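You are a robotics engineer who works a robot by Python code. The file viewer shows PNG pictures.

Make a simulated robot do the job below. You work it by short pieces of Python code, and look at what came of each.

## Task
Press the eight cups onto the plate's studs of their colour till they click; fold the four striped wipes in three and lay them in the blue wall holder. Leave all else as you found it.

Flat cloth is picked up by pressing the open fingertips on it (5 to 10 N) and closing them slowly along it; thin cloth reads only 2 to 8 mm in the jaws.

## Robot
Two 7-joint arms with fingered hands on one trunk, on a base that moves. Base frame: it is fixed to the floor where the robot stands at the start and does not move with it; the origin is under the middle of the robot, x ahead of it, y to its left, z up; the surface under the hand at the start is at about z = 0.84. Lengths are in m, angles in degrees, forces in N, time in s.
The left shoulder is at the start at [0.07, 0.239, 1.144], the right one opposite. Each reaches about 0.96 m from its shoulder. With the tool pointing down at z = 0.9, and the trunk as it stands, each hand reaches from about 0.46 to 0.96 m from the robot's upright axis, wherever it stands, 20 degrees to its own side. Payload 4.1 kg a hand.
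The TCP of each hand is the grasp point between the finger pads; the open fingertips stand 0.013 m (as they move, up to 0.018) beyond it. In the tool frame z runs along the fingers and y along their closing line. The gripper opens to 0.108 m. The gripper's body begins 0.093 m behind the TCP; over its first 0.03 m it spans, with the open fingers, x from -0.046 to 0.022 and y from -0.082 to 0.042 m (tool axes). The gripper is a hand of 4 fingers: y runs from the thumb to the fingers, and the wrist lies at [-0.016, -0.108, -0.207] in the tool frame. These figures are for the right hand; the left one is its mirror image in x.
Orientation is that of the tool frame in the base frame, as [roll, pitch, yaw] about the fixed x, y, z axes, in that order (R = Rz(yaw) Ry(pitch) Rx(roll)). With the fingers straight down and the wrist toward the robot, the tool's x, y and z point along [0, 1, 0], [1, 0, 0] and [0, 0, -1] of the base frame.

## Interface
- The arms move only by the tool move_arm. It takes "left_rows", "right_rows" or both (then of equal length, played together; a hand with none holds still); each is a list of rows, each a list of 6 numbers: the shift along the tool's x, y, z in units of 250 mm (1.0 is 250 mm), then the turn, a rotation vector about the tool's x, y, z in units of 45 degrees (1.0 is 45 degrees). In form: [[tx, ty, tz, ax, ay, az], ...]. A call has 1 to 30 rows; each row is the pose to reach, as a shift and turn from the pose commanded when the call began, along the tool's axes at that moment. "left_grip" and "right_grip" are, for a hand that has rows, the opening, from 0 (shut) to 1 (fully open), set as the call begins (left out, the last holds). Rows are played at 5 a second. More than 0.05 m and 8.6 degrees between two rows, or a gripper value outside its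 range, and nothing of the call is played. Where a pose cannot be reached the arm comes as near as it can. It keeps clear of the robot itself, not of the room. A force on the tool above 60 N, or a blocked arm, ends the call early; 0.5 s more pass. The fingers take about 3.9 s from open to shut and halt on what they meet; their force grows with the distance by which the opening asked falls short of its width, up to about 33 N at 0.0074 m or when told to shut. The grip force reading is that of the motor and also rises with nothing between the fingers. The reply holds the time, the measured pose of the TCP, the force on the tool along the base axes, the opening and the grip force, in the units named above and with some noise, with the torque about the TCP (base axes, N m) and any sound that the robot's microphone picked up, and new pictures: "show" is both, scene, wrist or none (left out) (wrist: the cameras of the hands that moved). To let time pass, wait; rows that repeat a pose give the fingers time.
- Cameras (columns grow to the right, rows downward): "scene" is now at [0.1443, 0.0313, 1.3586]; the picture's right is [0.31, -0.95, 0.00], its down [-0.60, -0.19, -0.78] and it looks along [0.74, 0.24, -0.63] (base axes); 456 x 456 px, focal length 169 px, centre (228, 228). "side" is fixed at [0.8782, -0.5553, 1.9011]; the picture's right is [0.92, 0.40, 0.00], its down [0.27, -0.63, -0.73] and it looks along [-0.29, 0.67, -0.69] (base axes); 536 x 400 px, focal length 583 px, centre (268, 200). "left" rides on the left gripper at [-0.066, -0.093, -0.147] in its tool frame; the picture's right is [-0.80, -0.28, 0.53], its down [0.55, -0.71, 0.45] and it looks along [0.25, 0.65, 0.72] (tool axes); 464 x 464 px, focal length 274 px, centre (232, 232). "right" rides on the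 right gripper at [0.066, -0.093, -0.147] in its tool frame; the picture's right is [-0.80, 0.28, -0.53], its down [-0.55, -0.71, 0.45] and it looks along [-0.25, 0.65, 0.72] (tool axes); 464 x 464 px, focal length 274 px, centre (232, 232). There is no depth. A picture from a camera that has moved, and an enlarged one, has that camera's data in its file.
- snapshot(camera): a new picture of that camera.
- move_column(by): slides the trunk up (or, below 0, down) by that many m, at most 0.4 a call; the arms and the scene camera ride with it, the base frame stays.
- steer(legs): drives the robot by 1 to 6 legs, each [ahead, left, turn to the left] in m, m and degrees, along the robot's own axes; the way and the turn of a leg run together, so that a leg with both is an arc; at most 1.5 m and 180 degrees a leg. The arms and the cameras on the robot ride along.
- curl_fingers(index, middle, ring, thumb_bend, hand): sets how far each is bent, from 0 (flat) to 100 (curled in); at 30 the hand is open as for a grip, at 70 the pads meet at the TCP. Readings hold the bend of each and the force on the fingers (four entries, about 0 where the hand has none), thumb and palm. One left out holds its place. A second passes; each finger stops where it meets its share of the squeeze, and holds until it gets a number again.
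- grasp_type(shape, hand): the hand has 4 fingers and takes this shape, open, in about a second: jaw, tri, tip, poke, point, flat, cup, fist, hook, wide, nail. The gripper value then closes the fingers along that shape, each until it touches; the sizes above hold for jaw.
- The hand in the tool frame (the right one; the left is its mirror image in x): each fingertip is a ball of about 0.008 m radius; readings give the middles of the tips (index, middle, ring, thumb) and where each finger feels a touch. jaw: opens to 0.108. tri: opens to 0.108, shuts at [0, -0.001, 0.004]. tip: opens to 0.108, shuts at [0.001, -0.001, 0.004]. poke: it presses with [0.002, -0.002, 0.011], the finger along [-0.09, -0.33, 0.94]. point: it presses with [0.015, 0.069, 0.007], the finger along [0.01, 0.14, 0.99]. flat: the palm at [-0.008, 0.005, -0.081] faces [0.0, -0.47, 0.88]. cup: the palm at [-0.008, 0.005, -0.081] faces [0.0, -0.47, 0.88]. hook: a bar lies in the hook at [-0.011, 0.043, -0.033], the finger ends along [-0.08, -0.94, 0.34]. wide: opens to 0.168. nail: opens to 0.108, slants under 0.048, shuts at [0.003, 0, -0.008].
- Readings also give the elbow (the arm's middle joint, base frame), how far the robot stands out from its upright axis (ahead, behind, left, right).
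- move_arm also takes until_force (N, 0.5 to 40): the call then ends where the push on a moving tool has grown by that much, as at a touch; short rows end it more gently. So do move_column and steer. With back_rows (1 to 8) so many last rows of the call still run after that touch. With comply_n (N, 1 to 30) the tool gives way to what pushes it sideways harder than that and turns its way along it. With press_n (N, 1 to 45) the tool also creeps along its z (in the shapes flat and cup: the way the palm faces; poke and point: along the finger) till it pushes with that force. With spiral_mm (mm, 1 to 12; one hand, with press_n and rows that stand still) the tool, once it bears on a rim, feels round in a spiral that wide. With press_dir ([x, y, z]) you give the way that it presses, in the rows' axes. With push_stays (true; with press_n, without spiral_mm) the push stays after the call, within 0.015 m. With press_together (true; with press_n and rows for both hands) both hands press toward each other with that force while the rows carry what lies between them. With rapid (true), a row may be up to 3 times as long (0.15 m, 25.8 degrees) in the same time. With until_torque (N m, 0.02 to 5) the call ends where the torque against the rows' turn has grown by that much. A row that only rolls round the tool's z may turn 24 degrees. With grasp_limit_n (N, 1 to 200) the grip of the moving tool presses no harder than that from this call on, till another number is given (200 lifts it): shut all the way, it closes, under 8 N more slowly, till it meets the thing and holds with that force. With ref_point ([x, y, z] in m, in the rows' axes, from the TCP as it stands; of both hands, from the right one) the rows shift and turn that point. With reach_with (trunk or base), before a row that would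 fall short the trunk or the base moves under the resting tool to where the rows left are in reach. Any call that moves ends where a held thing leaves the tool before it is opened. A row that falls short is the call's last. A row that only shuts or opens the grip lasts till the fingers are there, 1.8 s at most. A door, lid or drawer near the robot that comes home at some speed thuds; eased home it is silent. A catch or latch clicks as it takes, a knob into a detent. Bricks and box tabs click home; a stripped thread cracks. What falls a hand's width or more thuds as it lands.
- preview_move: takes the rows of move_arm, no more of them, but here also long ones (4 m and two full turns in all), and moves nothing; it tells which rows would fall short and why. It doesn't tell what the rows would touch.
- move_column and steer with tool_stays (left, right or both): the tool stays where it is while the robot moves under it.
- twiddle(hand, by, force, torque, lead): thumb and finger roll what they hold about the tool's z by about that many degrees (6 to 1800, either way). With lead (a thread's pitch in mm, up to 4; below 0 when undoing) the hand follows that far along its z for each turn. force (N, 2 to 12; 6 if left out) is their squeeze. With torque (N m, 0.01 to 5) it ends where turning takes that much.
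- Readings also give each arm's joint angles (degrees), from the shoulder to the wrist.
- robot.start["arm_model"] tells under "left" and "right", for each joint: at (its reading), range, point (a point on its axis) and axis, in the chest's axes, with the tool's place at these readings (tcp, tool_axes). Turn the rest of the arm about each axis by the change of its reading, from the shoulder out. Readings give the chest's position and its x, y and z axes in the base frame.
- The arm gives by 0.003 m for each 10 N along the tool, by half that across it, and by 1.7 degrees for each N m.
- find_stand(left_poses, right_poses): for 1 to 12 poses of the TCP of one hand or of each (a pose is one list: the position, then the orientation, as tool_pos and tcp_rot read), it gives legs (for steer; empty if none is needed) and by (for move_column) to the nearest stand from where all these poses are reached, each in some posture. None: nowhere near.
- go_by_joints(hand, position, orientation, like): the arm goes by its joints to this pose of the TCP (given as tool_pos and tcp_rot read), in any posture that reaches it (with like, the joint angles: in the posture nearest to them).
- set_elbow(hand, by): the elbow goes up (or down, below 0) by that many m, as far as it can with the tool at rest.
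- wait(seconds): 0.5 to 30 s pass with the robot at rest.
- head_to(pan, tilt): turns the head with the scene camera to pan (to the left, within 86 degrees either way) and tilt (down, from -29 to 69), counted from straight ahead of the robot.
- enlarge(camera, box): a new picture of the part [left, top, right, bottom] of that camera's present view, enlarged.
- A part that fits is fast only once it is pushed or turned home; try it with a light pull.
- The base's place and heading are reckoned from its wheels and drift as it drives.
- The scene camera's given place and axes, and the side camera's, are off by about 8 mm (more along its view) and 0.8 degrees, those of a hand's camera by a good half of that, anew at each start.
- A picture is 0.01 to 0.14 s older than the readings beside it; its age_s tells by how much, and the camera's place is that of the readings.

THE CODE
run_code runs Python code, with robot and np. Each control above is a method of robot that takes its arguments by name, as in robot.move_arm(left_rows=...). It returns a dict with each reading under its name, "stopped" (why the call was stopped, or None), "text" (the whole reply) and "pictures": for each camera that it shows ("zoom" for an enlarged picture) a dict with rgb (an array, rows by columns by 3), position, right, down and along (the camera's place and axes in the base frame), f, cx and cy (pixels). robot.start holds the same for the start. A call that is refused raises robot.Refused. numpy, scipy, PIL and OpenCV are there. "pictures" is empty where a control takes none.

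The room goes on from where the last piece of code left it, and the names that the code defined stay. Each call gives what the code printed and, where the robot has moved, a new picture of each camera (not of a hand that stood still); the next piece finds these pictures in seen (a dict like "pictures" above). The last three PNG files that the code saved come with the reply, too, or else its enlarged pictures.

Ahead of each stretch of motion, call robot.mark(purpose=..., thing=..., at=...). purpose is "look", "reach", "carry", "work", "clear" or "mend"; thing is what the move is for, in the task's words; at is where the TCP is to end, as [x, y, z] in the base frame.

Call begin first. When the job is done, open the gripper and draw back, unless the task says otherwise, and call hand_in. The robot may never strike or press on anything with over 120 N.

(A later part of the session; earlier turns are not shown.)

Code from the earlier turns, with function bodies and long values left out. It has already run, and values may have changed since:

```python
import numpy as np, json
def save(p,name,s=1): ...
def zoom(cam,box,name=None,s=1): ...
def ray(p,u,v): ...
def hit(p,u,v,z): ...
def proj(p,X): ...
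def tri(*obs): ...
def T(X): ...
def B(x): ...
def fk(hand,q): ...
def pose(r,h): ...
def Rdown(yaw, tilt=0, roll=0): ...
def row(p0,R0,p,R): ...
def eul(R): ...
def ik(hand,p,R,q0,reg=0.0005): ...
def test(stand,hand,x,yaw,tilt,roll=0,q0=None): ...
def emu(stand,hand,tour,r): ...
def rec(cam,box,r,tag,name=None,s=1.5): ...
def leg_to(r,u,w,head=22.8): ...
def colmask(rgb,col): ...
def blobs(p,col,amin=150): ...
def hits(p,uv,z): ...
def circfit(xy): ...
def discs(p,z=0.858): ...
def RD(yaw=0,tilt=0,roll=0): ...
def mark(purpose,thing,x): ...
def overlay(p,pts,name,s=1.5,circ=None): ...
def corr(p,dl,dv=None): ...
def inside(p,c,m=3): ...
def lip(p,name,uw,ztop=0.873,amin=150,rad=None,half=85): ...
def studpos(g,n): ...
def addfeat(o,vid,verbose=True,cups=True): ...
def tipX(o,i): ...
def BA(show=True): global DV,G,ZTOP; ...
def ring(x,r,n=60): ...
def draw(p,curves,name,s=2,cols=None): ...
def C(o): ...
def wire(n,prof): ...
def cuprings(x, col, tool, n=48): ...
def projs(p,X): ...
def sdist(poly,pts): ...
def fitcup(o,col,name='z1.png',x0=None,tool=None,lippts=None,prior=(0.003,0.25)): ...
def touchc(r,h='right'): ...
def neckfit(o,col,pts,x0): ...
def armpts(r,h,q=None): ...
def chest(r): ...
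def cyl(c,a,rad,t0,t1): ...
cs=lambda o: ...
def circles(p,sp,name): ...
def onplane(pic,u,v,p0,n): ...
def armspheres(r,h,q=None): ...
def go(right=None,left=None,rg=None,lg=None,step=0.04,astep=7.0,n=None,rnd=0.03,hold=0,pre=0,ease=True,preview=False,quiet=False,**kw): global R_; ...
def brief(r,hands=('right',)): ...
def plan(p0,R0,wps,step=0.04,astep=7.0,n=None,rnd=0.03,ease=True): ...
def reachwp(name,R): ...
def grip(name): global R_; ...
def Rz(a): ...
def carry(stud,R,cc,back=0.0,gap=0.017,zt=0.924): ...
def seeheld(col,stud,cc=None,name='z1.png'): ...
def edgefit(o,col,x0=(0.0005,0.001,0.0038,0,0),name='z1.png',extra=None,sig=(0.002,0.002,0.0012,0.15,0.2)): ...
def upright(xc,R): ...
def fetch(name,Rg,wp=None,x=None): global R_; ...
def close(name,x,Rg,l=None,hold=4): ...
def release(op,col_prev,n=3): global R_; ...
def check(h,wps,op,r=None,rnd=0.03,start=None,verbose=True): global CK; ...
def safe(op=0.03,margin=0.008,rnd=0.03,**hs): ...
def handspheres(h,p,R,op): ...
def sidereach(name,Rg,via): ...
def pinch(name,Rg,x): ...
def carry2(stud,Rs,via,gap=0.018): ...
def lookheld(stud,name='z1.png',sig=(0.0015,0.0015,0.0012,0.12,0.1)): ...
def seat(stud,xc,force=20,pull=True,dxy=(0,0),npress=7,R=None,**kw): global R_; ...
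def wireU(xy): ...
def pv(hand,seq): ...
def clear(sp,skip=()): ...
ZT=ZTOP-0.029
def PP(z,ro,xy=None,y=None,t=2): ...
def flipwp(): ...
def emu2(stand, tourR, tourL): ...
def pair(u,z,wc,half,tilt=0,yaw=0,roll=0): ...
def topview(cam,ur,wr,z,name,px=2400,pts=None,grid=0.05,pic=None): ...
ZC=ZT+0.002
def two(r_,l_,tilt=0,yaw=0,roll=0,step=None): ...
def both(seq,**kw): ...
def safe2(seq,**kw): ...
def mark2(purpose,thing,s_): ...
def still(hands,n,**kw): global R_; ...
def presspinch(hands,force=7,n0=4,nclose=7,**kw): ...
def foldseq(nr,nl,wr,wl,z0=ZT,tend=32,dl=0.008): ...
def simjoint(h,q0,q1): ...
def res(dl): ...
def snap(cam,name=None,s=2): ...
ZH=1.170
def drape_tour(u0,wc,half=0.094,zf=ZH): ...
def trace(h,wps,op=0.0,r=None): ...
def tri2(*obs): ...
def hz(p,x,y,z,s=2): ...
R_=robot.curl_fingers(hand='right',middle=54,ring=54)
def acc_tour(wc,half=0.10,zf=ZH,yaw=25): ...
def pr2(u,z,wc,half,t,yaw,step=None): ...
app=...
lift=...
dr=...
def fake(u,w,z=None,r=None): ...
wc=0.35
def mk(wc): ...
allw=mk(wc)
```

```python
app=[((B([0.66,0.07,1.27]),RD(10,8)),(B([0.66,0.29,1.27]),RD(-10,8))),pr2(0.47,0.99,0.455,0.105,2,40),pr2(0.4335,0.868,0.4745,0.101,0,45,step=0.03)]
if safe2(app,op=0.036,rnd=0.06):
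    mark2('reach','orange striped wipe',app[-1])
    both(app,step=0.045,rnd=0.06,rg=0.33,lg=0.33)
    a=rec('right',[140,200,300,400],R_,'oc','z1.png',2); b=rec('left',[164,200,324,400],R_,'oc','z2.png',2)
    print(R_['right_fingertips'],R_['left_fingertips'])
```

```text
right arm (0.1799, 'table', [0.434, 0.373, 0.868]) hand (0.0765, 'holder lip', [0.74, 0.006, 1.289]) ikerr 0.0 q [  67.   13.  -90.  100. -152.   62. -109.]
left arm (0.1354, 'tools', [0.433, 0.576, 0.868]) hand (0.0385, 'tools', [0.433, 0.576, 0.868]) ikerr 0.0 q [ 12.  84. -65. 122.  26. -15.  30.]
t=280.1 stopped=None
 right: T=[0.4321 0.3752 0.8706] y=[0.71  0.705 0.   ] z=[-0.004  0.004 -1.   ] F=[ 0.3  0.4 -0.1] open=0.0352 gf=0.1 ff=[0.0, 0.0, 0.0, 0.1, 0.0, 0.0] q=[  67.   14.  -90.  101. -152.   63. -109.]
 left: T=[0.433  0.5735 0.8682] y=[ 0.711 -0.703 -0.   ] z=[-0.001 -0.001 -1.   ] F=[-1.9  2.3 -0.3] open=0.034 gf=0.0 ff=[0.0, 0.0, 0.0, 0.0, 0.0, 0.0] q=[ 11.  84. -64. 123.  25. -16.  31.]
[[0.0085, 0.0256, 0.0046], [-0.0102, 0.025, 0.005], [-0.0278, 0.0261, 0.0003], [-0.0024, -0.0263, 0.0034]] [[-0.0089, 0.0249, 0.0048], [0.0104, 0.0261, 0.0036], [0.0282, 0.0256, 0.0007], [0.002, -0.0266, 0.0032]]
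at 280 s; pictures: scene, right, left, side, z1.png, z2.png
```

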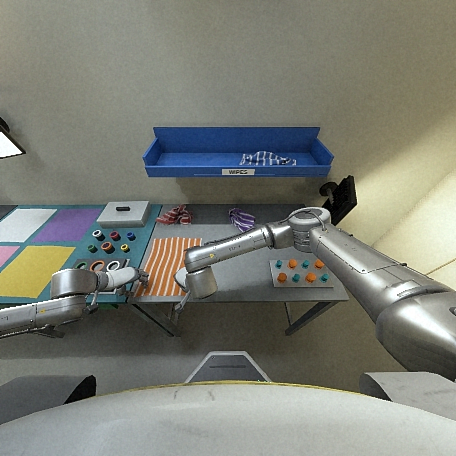

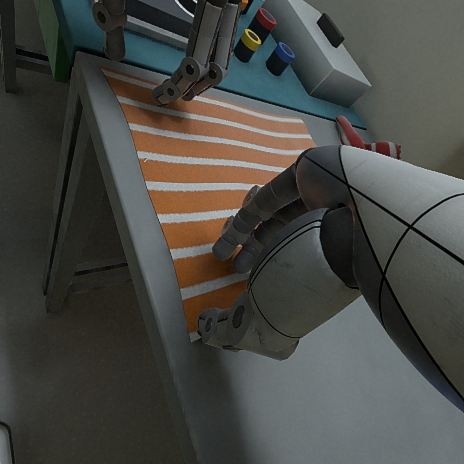

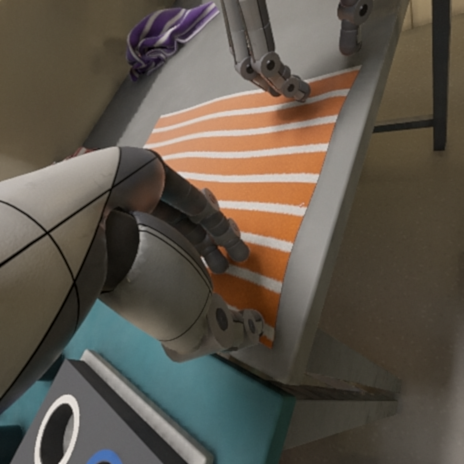

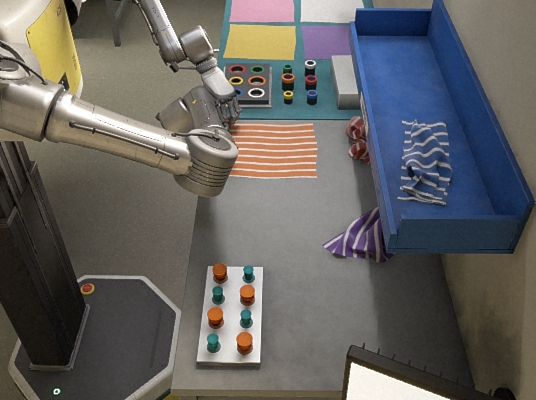

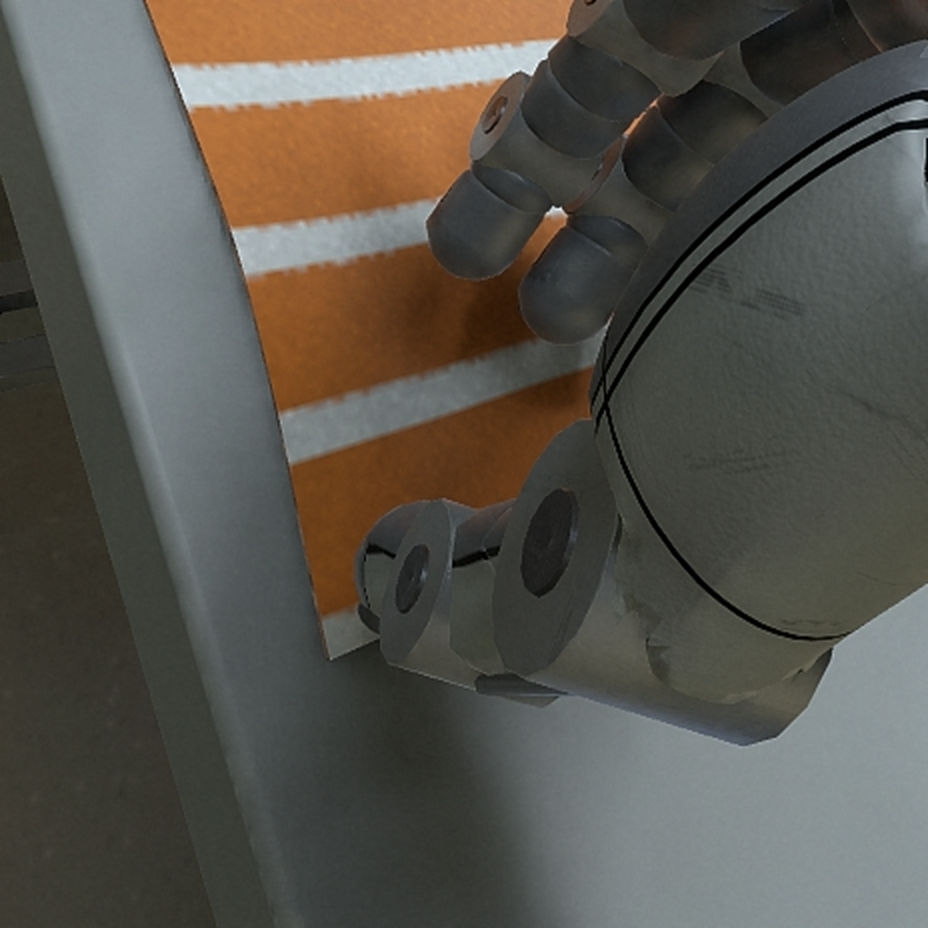

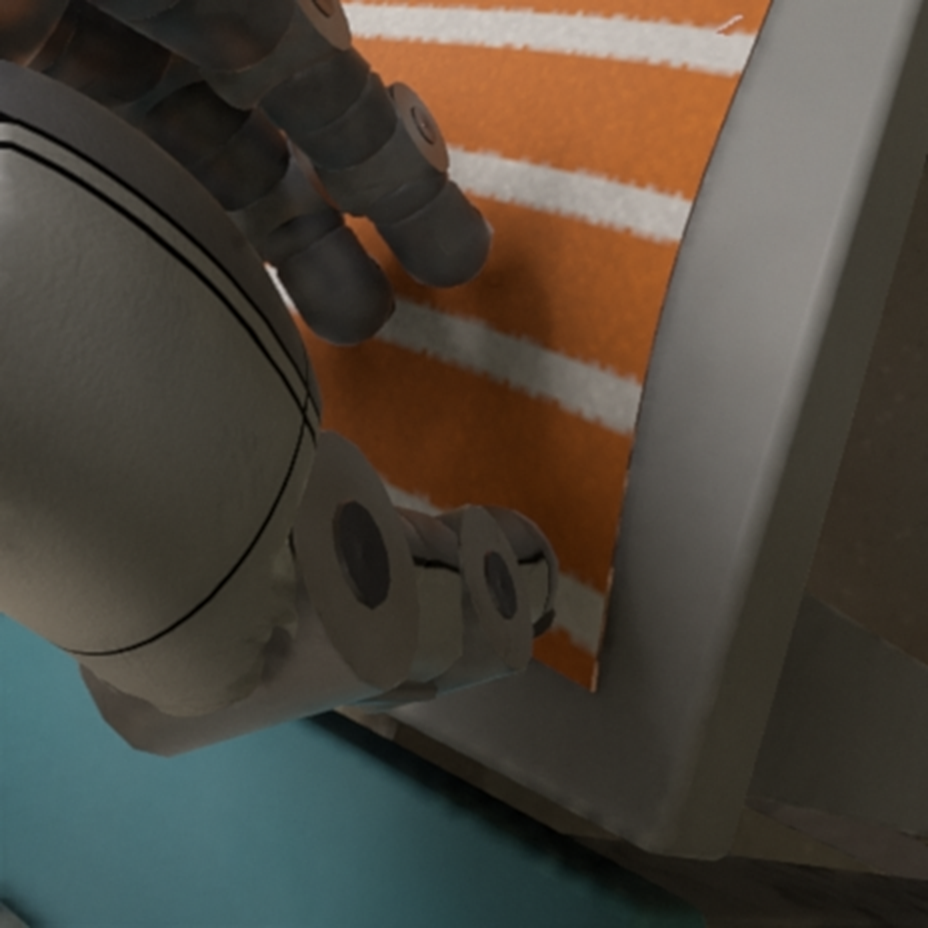

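```python
cr=hz(a,329,659,ZC); cl=hz(b,594,692,ZC); print(cr,cl)
def tipsT(h,r=None):
    r=r or R_; p,Rm=pose(r,h); return np.array([T(p+Rm@np.array(t)) for t in r[h+'_fingertips']]).round(4)
print(tipsT('right'),tipsT('left'))
```

```text
[0.41  0.349 0.844] [0.408 0.601 0.844]
[[0.4443 0.3992 0.866 ]
 [0.4571 0.3855 0.8655]
 [0.4703 0.3738 0.8702]
 [0.4152 0.3549 0.8672]] [[0.4444 0.5497 0.8634]
 [0.4588 0.5626 0.8646]
 [0.471  0.5756 0.8675]
 [0.4155 0.5937 0.865 ]]
at 280 s; pictures: none, as the robot has not moved
```

```python
s=[two([0.433,0.3755,0.8545],[0.4328,0.5745,0.8545],yaw=45)]
mark2('reach','orange striped wipe',s[-1])
both(s,n=2,ease=False)
presspinch(['right','left'],7,n0=3)
a=rec('right',[140,200,300,400],R_,'oc','z1.png',2)
s=[pr2(0.445,0.91,0.4745,0.101,0,44)]
mark2('carry','orange striped wipe',s[-1])
both(s,step=0.025)
a=rec('right',[100,180,300,400],R_,'oc','z2.png',2); b=rec('left',[164,180,364,400],R_,'oc','z3.png',2)
```

```text
t=280.9 stopped=None
 right: T=[0.4328 0.3757 0.8544] y=[ 0.703  0.711 -0.003] z=[-0.005 -0.    -1.   ] F=[-0.4 -0.6  1.3] open=0.0352 gf=0.0 ff=[0.0, 0.1, 0.0, 0.0, 0.1, 0.0] q=[  66.   13.  -91.   99. -153.   61. -109.]
 left: T=[0.4334 0.5746 0.8544] y=[ 0.711 -0.703 -0.   ] z=[-0.001 -0.001 -1.   ] F=[-1.8  2.1  0.2] open=0.034 gf=0.2 ff=[0.1, 0.1, 0.0, 0.0, 0.1, 0.1] q=[ 10.  82. -65. 121.  24. -16.  31.]
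t=282.1 stopped=None
 right: T=[0.4324 0.3756 0.8534] y=[ 0.703  0.711 -0.002] z=[-0.004  0.001 -1.   ] F=[ 0.8 -0.1  5.6] open=0.0364 gf=0.0 ff=[0.1, 0.0, 0.0, 0.0, 0.0, 0.0] q=[  66.   13.  -91.   99. -153.   60. -109.]
 left: T=[0.4336 0.574  0.8529] y=[ 0.71  -0.705  0.003] z=[ 0.001 -0.004 -1.   ] F=[-3.1  2.4  7.5] open=0.0356 gf=0.1 ff=[0.0, 0.0, 0.1, 0.1, 0.0, 0.0] q=[ 10.  82. -65. 121.  24. -16.  30.]
  [left_mean force]: [-2.99, 1.52, 5.17]
  [right_mean force]: [0.57, 0.01, 4.42]
t=286.4 stopped=None
 right: T=[0.4326 0.3762 0.8533] y=[0.703 0.711 0.002] z=[-0.001  0.004 -1.   ] F=[-0.3  1.2  6.9] open=0.0012 gf=15.4 ff=[0.0, 0.0, 0.0, 0.0, 0.0, 0.0] q=[  66.   13.  -92.   99. -154.   60. -109.]
 left: T=[0.4343 0.5731 0.8525] y=[ 0.702 -0.712  0.01 ] z=[ 0.007 -0.007 -1.   ] F=[-1.4 -0.5  7.8] open=0.0 gf=14.9 ff=[0.0, 0.1, 0.0, 0.1, 0.0, 0.1] q=[ 11.  82. -65. 120.  24. -15.  30.]
  [left_mean force]: [-0.81, -0.68, 6.73]
  [right_mean force]: [-1.13, 0.9, 6.7]
t=287.6 stopped=None
 right: T=[0.4452 0.3731 0.9076] y=[ 0.718  0.696 -0.005] z=[-0.004 -0.004 -1.   ] F=[-0.6 -0.4 -0.8] open=0.0 gf=15.5 ff=[0.0, 0.1, 0.1, 0.1, 0.0, 0.1] q=[  71.   15.  -88.  103. -148.   64. -109.]
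 left: T=[0.4443 0.5769 0.9064] y=[ 0.724 -0.69  -0.009] z=[-0.002  0.011 -1.   ] F=[-2.6  1.3 -0.5] open=0.0008 gf=2.6 ff=[0.0, 0.0, 0.0, 0.1, 0.0, 0.1] q=[ 15.  88. -65. 127.  28. -18.  32.]
at 288 s; pictures: scene, right, left, side, z1.png, z2.png, z3.png
```

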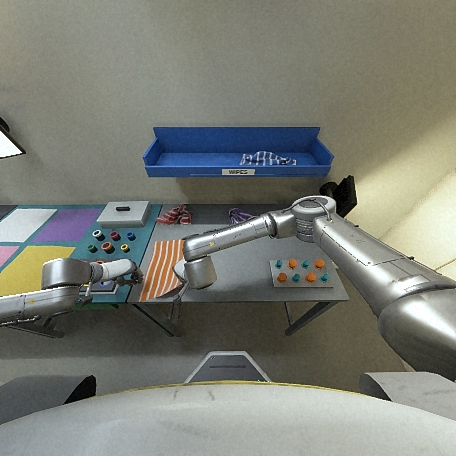

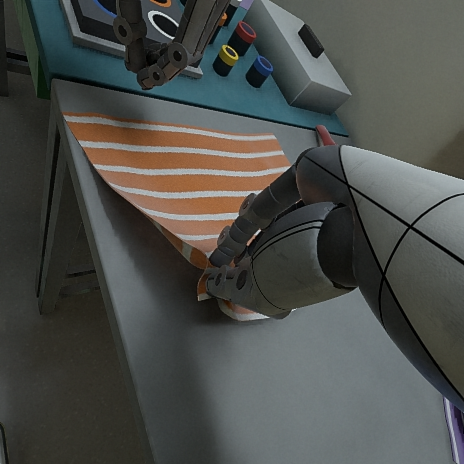

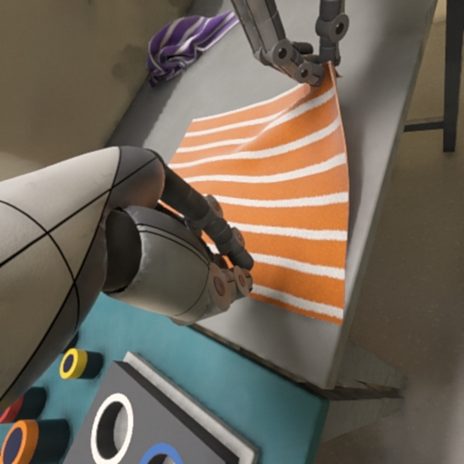

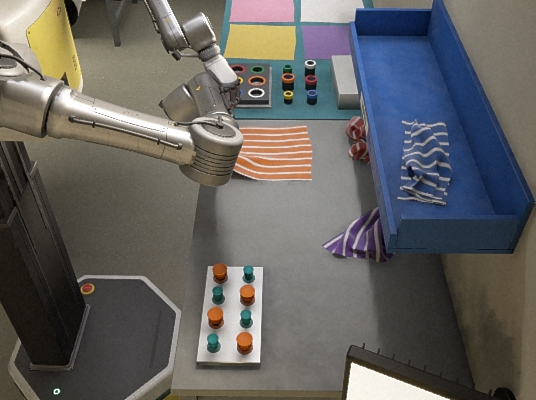

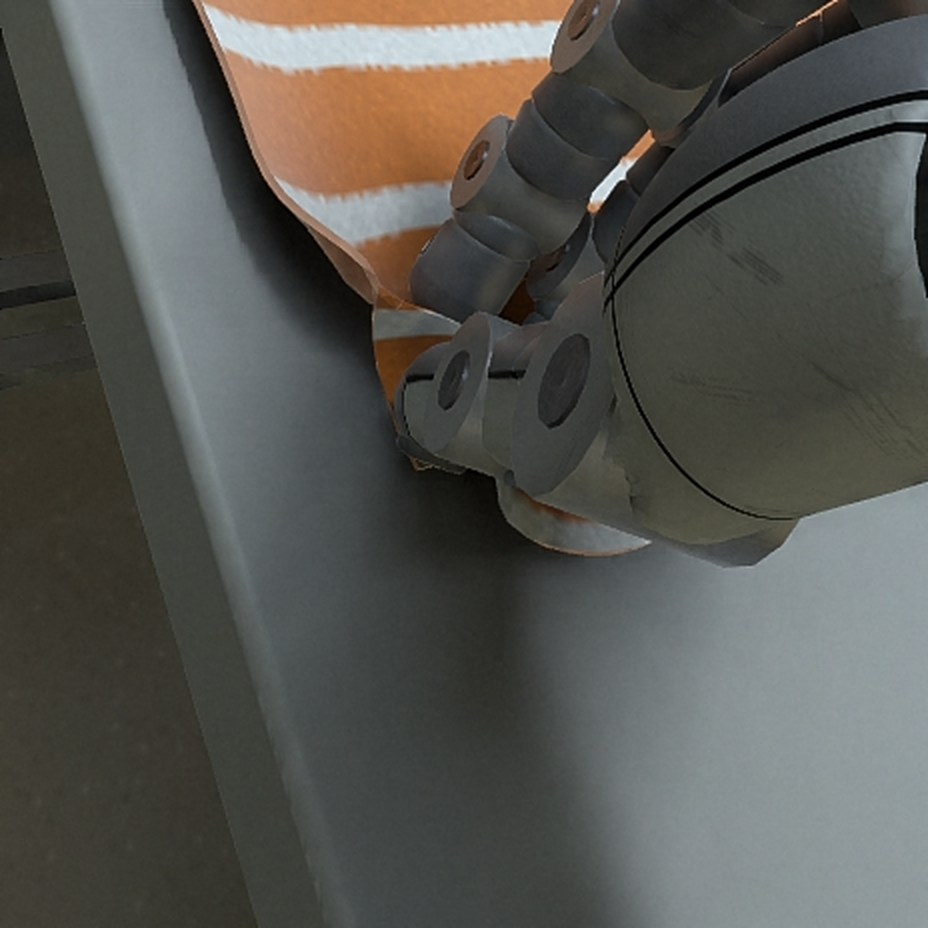

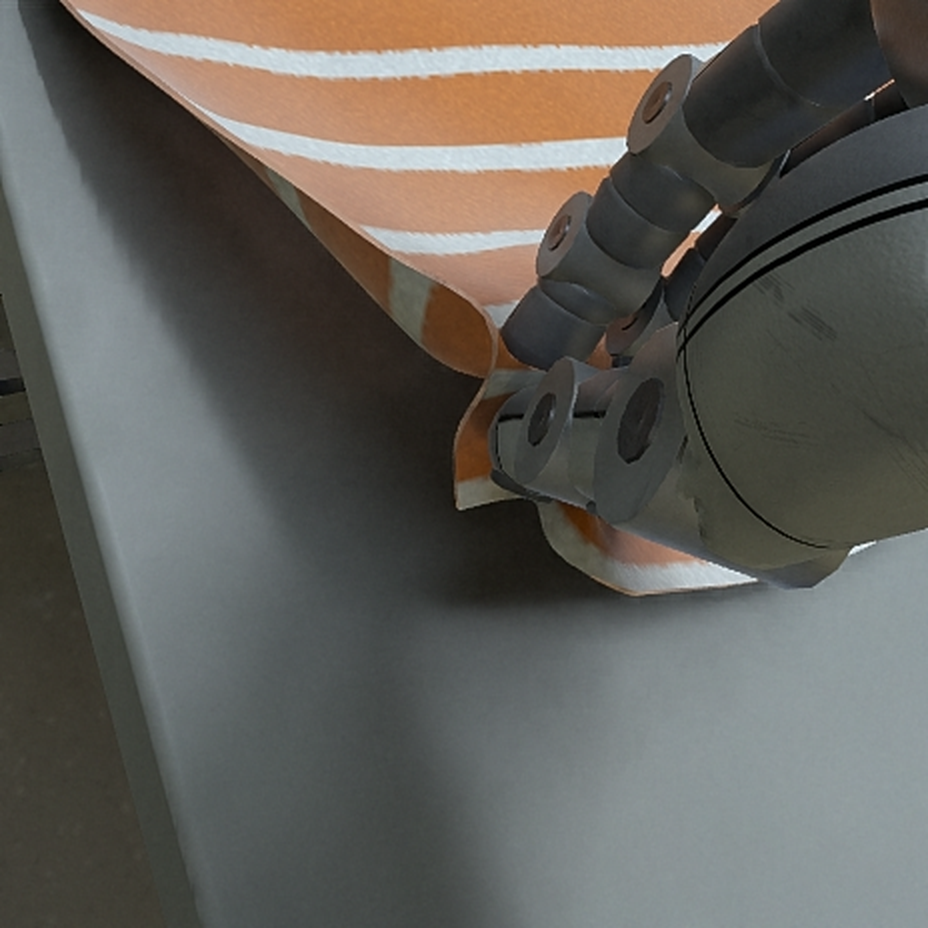

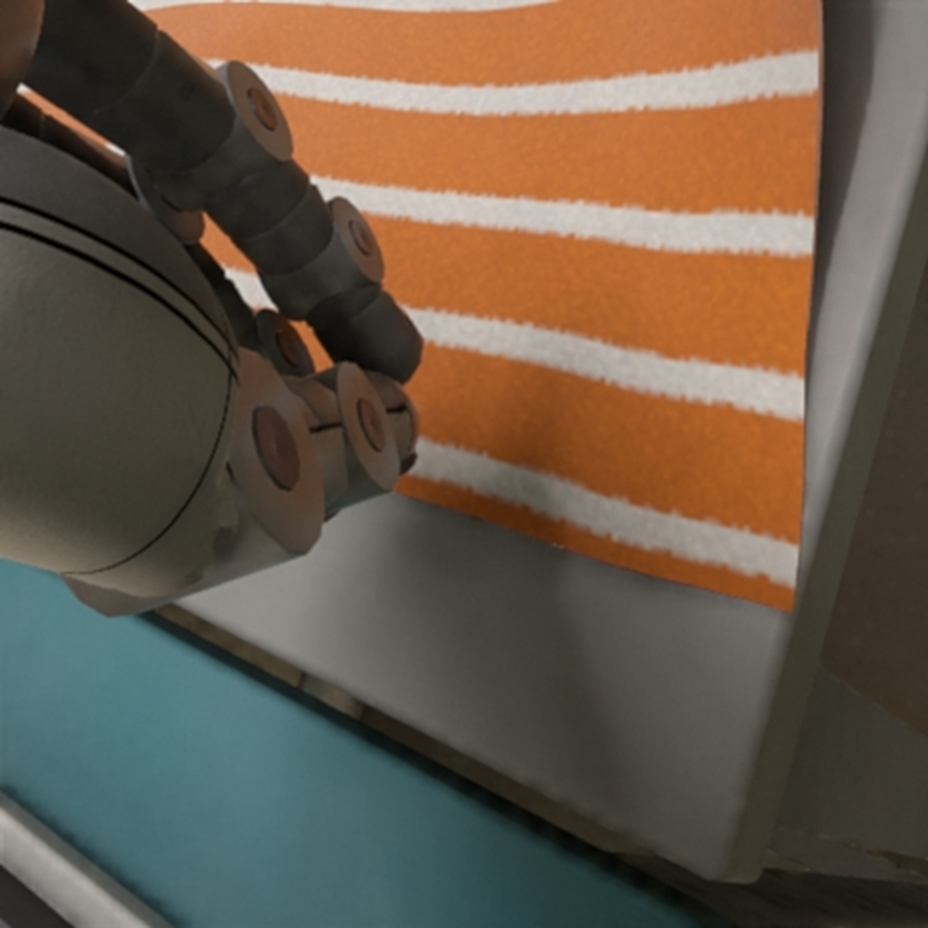

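```python
print(hz(b,794,610,ZC),hz(b,400,493,ZC),hz(b,815,250,ZC),'table edge',hz(b,770,650,ZT),hz(b,745,850,ZT))
p,_=topview('left',(0.37,0.52),(0.48,0.63),ZC,'z1.png',px=5000,grid=0.02)
p,_=topview('scene',(0.37,0.76),(0.30,0.65),ZC,'z2.png',px=2400,grid=0.05)
```

```text
[0.393 0.571 0.844] [0.474 0.575 0.844] [0.406 0.507 0.844] table edge [0.395 0.579 0.842] [0.391 0.609 0.842]
at 288 s; pictures: z1.png, z2.png
```

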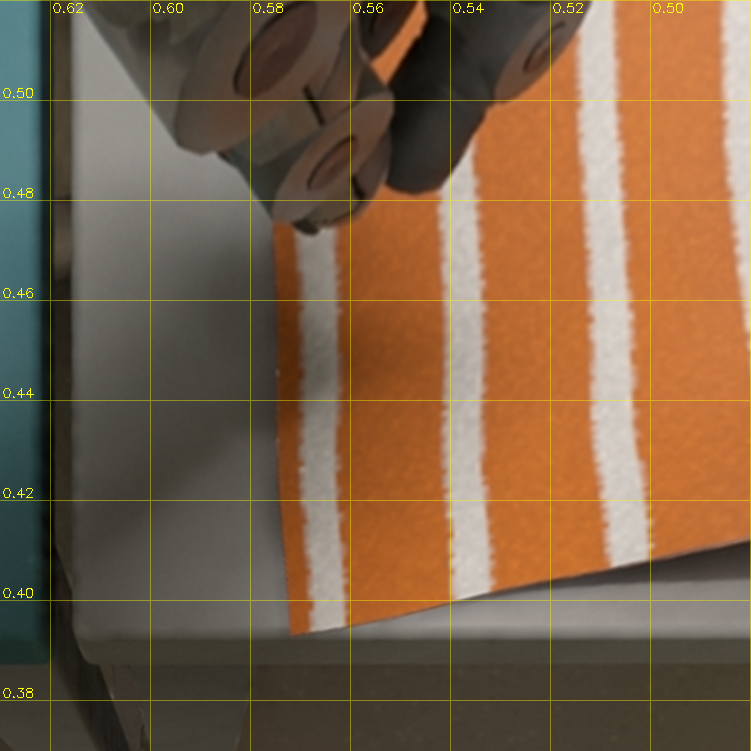

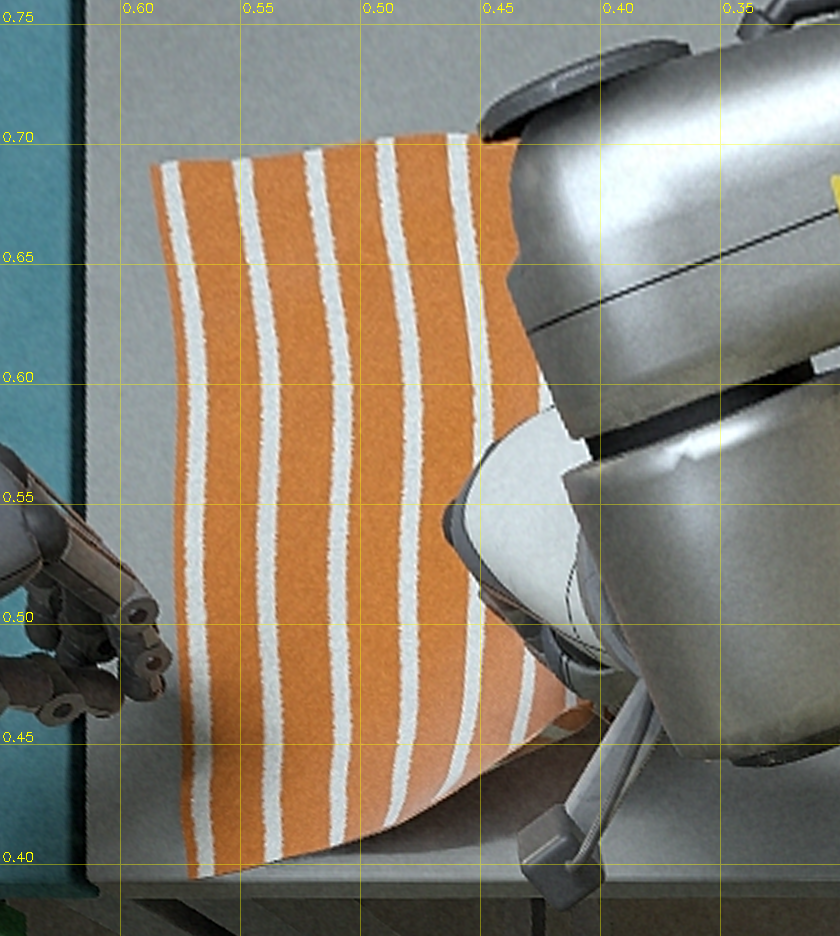

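```python
s=[two([0.447,0.379,0.902],[0.424,0.548,0.878],yaw=45),two([0.448,0.384,0.895],[0.4208,0.5438,0.8545],yaw=45,step=0.02)]
s=[(s_[0],(s_[1][0],RD(-45,1.5))+s_[1][2:]) for s_ in s]
if safe2(s,op=0.036):
    mark('mend','orange striped wipe',T(s[-1][1][0]))
    both(s,step=0.022,lg=0.33,hold=0)
    print(tipsT('left'))
    b=rec('left',[164,180,364,400],R_,'oc','z1.png',2)
```

```text
right arm (0.205, 'table', [0.448, 0.384, 0.895]) hand (0.2256, 'tools', [0.448, 0.384, 0.895]) ikerr 0.0 q [  70.   13.  -89.   99. -148.   62. -110.]
left arm (0.1265, 'tools', [0.421, 0.544, 0.854]) hand (0.0615, 'tools', [0.437, 0.566, 0.896]) ikerr 0.0 q [  7.  79. -61. 123.  19. -19.  33.]
t=289.1 stopped=None
 right: T=[0.4474 0.3838 0.8954] y=[ 0.712  0.702 -0.002] z=[ 0.004 -0.006 -1.   ] F=[ 1.2 -0.5 -0.7] open=0.0 gf=15.0 ff=[0.0, 0.0, 0.0, 0.0, 0.0, 0.0] q=[  70.   13.  -89.  100. -148.   63. -110.]
 left: T=[0.4202 0.5438 0.8549] y=[ 0.706 -0.708  0.026] z=[ 0.014 -0.023 -1.   ] F=[0.1 1.5 2.1] open=0.0372 gf=0.0 ff=[0.0, 0.1, 0.0, 0.1, 0.1, 0.0] q=[  6.  80. -61. 124.  19. -19.  33.]
[[0.4309 0.5198 0.8512]
 [0.4459 0.5329 0.8509]
 [0.4583 0.5455 0.8548]
 [0.4038 0.5631 0.8519]]
at 289 s; pictures: scene, right, left, side, z1.png
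```

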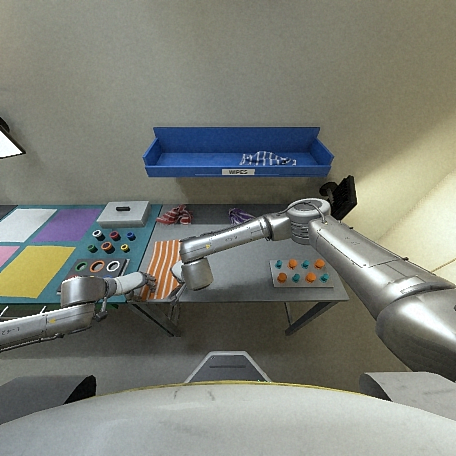

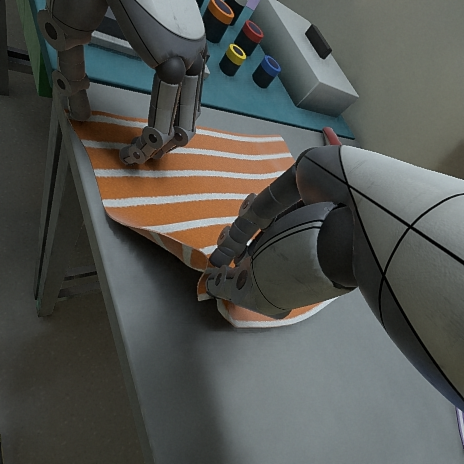

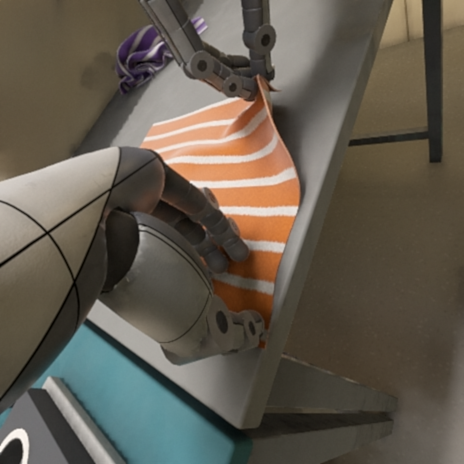

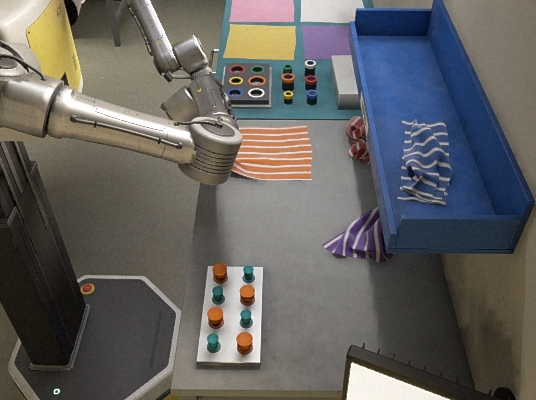

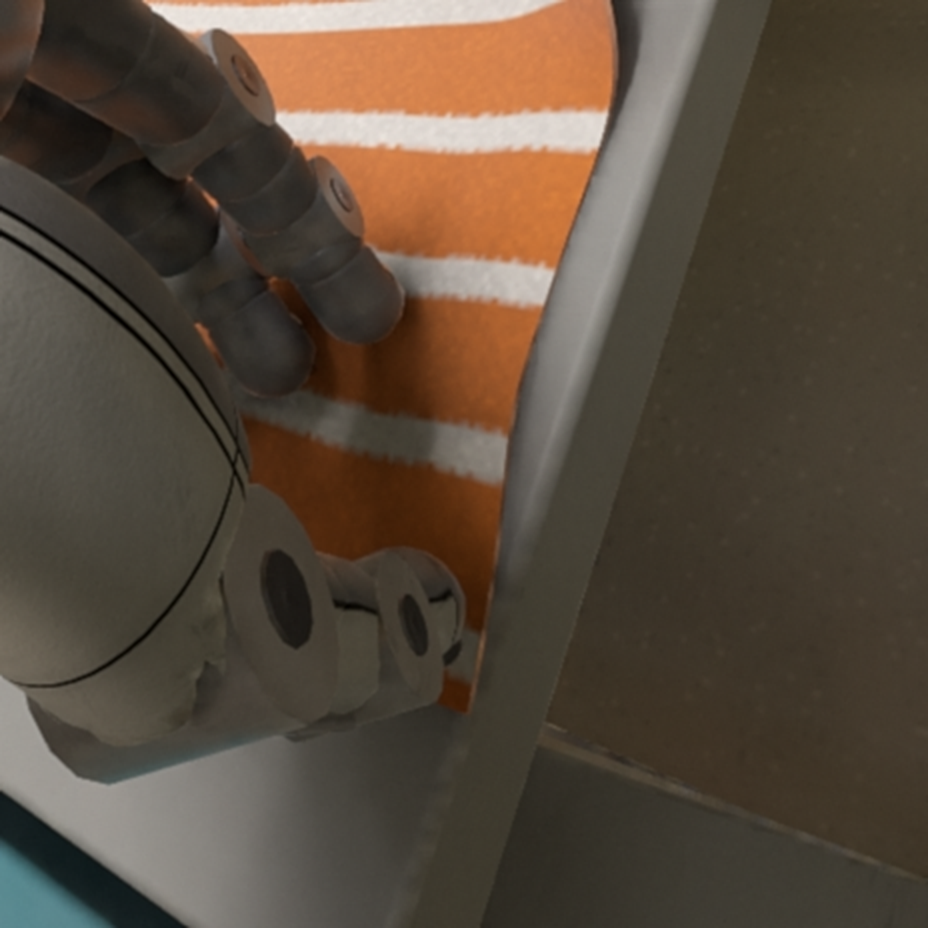

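```python
presspinch(['left'],7,n0=3)
s=[two([0.452,0.378,0.915],[0.438,0.553,0.90],yaw=44),two([0.465,0.368,0.945],[0.465,0.562,0.945],yaw=42)]
mark2('carry','orange striped wipe',s[-1])
both(s,step=0.025)
a=rec('right',[100,180,300,400],R_,'oc','z2.png',2); b=rec('left',[164,180,364,400],R_,'oc','z3.png',2)
```

```text
t=290.2 stopped=None
 left: T=[0.4203 0.5435 0.8537] y=[ 0.707 -0.707  0.024] z=[ 0.012 -0.022 -1.   ] F=[-0.3  1.2  5.9] open=0.0352 gf=0.1 ff=[0.0, 0.0, 0.0, 0.0, 0.0, 0.1] q=[  6.  79. -61. 124.  19. -19.  33.]
  [left_mean force]: [-0.6, 0.97, 3.78]
t=293.8 stopped=None
 left: T=[0.4205 0.5432 0.8524] y=[ 0.706 -0.708  0.028] z=[ 0.014 -0.026 -1.   ] F=[-1.   1.8  6.6] open=0.0 gf=15.2 ff=[0.0, 0.0, 0.0, 0.0, 0.0, 0.0] q=[  6.  79. -61. 123.  19. -19.  33.]
  [left_mean force]: [-1.53, 1.31, 5.77]
t=295.4 stopped=None
 right: T=[0.465  0.3681 0.9456] y=[0.738 0.674 0.003] z=[ 0.     0.005 -1.   ] F=[ 1.2 -0.2 -1.7] open=0.0 gf=15.5 ff=[0.1, 0.0, 0.0, 0.0, 0.0, 0.0] q=[  74.   18.  -85.  105. -144.   66. -110.]
 left: T=[0.4644 0.5617 0.9426] y=[ 0.742 -0.67  -0.002] z=[-0.     0.002 -1.   ] F=[-1.3  1.3  1. ] open=0.0 gf=2.4 ff=[0.0, 0.0, 0.0, 0.0, 0.0, 0.1] q=[ 20.  90. -64. 131.  34. -23.  33.]
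at 296 s; pictures: scene, right, left, side, z2.png, z3.png
```

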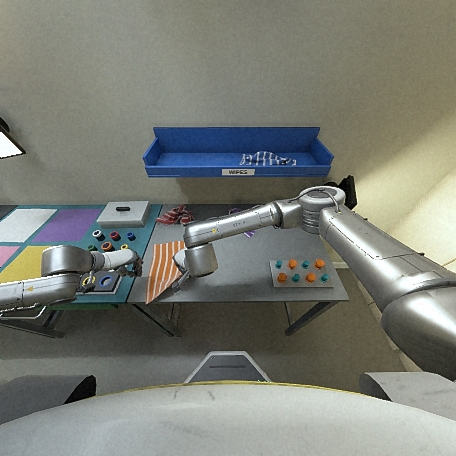

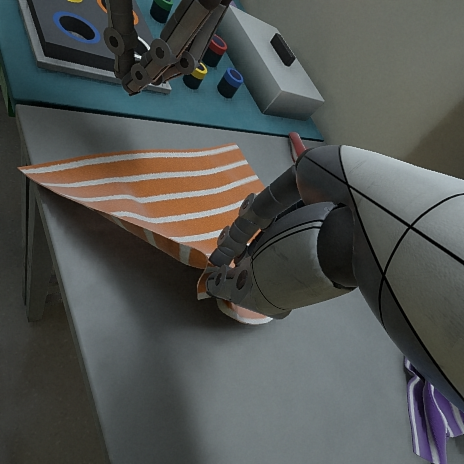

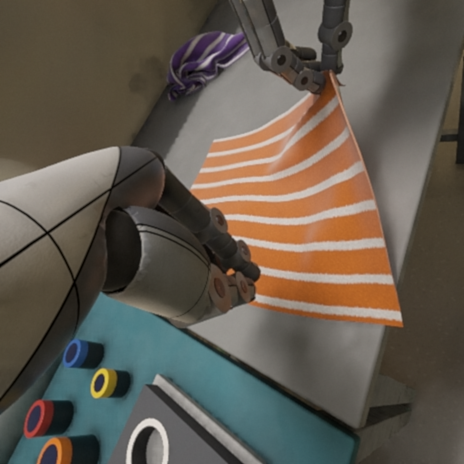

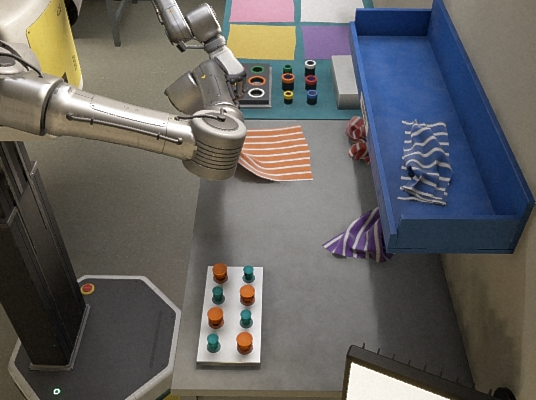

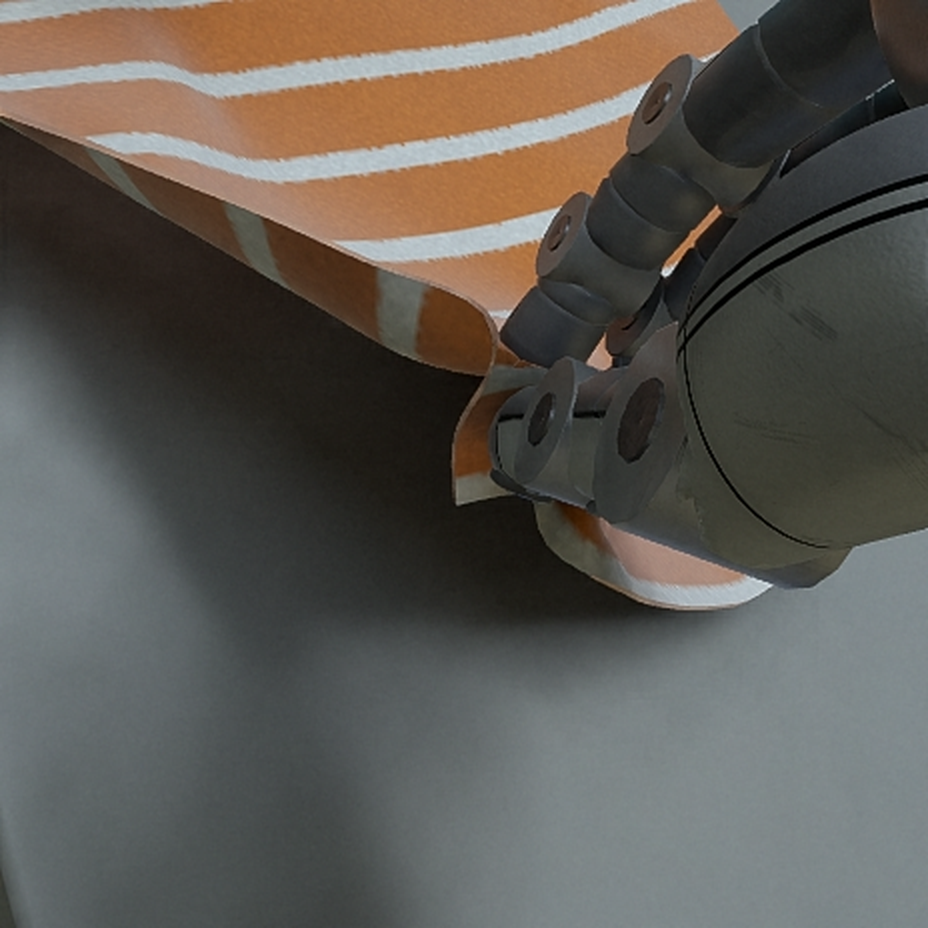

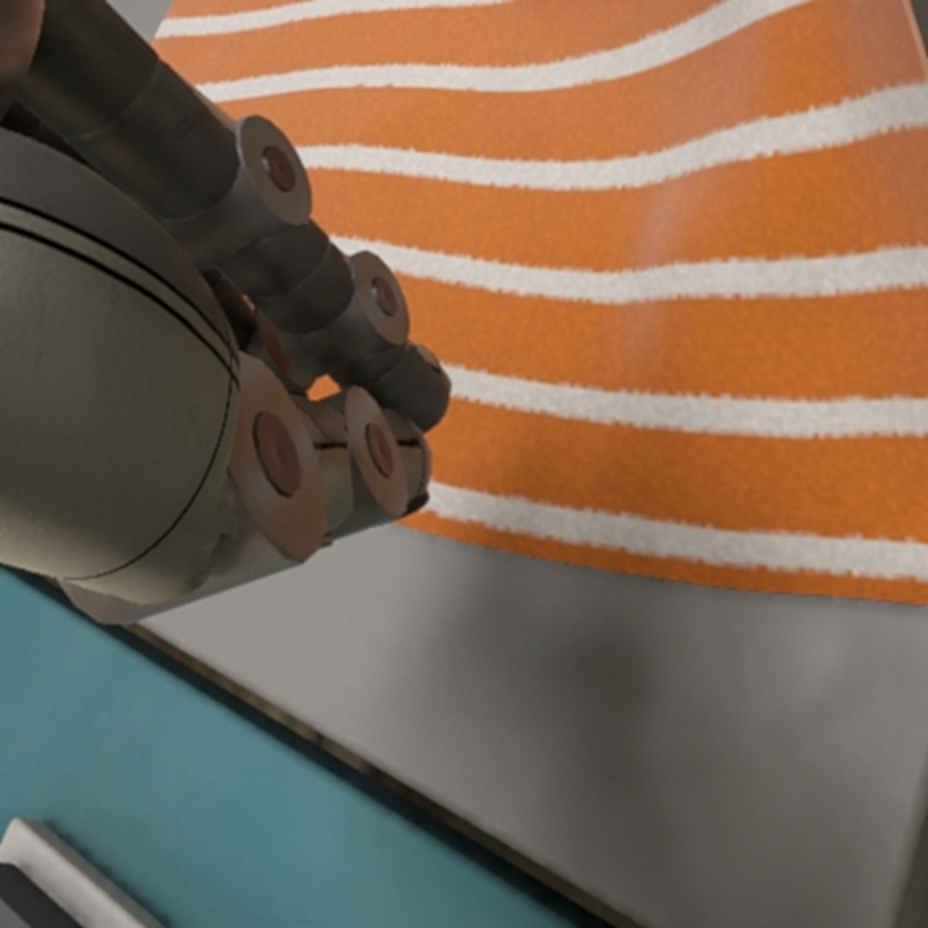

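```python
a=rec('right',[0,120,120,240],R_,'oc','z1.png',2); b=rec('left',[320,240,440,360],R_,'oc','z2.png',2); c=rec('scene',[125,255,195,325],R_,'oc','z3.png',2)
```

```text
at 296 s; pictures: z1.png, z2.png, z3.png
```

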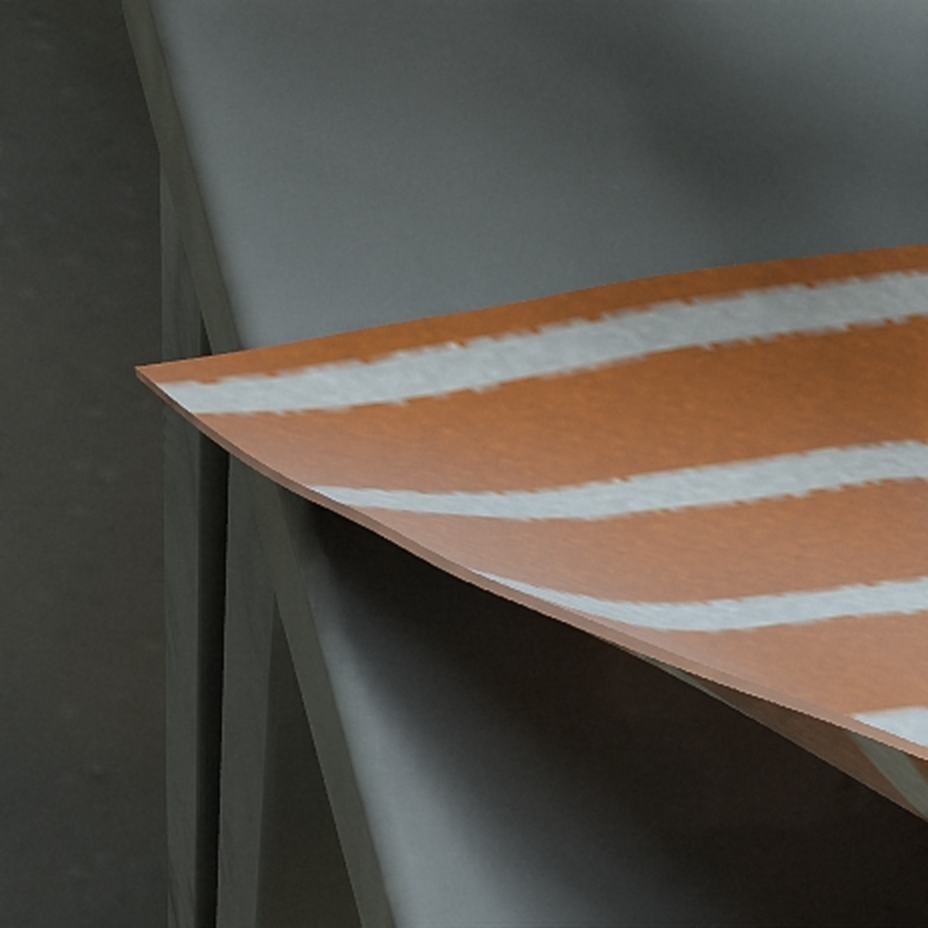

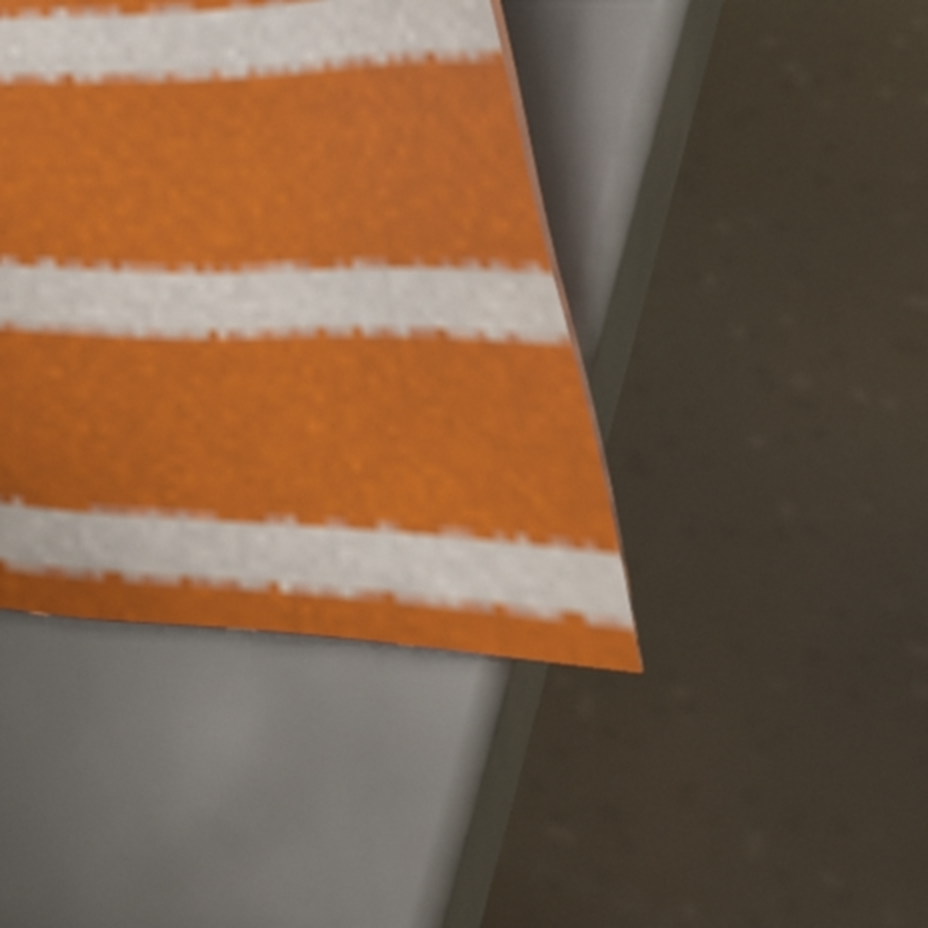

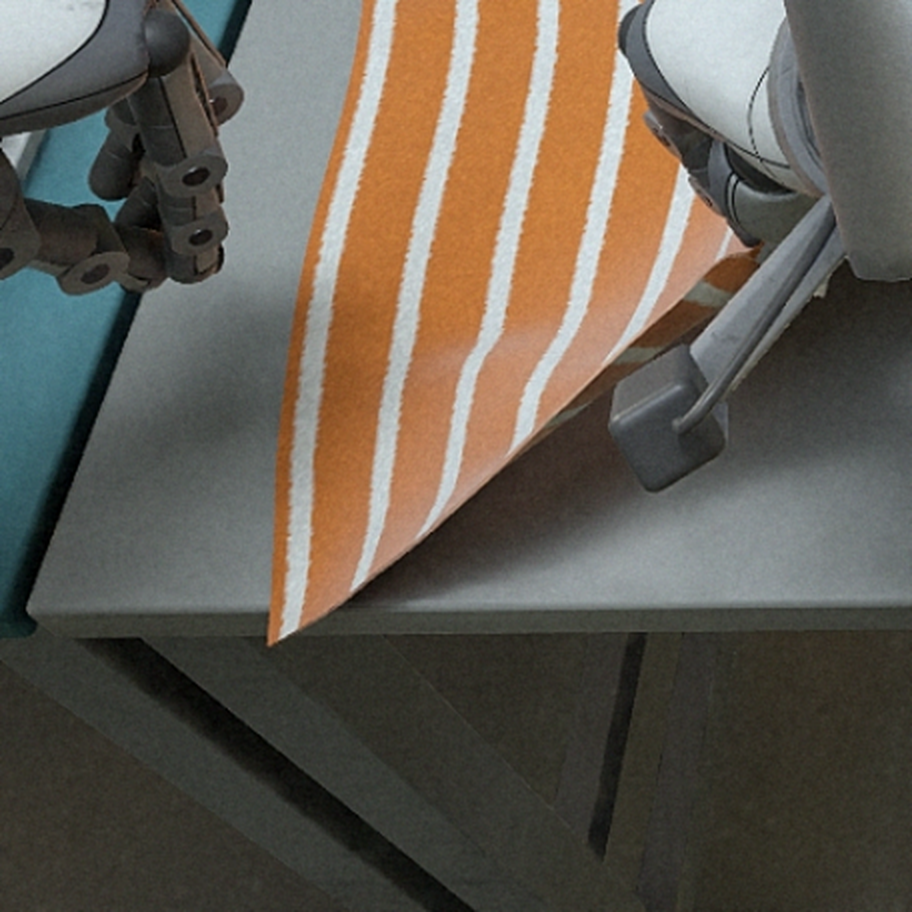

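```python
print('tip',tri2((a,136,368,2),(b,643,672,2),(c,268,646,2)))
print('s1',tri2((a,175,398,2),(b,626,588,2),(c,289,635,2)))
print('s2',tri2((a,322,493,2),(b,562,308,2),(c,358,590,2)))
print('s3',tri2((a,480,576,2),(b,495,25,2),(c,423,535,2)))
print('edge',hz(b,505,665,ZT),hz(b,440,925,ZT),hz(b,690,2,ZT))
print('left side',hz(b,250,630,ZC),hz(b,2,610,ZC))
```

```text
tip (array([0.382, 0.537, 0.845]), [0.0006, 0.0003, 0.0006])
s1 (array([0.385, 0.53 , 0.848]), [0.0006, 0.0004, 0.0006])
s2 (array([0.394, 0.508, 0.861]), [0.0008, 0.0005, 0.0009])
s3 (array([0.403, 0.487, 0.877]), [0.001, 0.0003, 0.0011])
edge [0.394 0.54  0.842] [0.394 0.566 0.842] [0.394 0.466 0.842]
left side [0.417 0.546 0.844] [0.442 0.553 0.844]
at 296 s; pictures: none, as the robot has not moved
```

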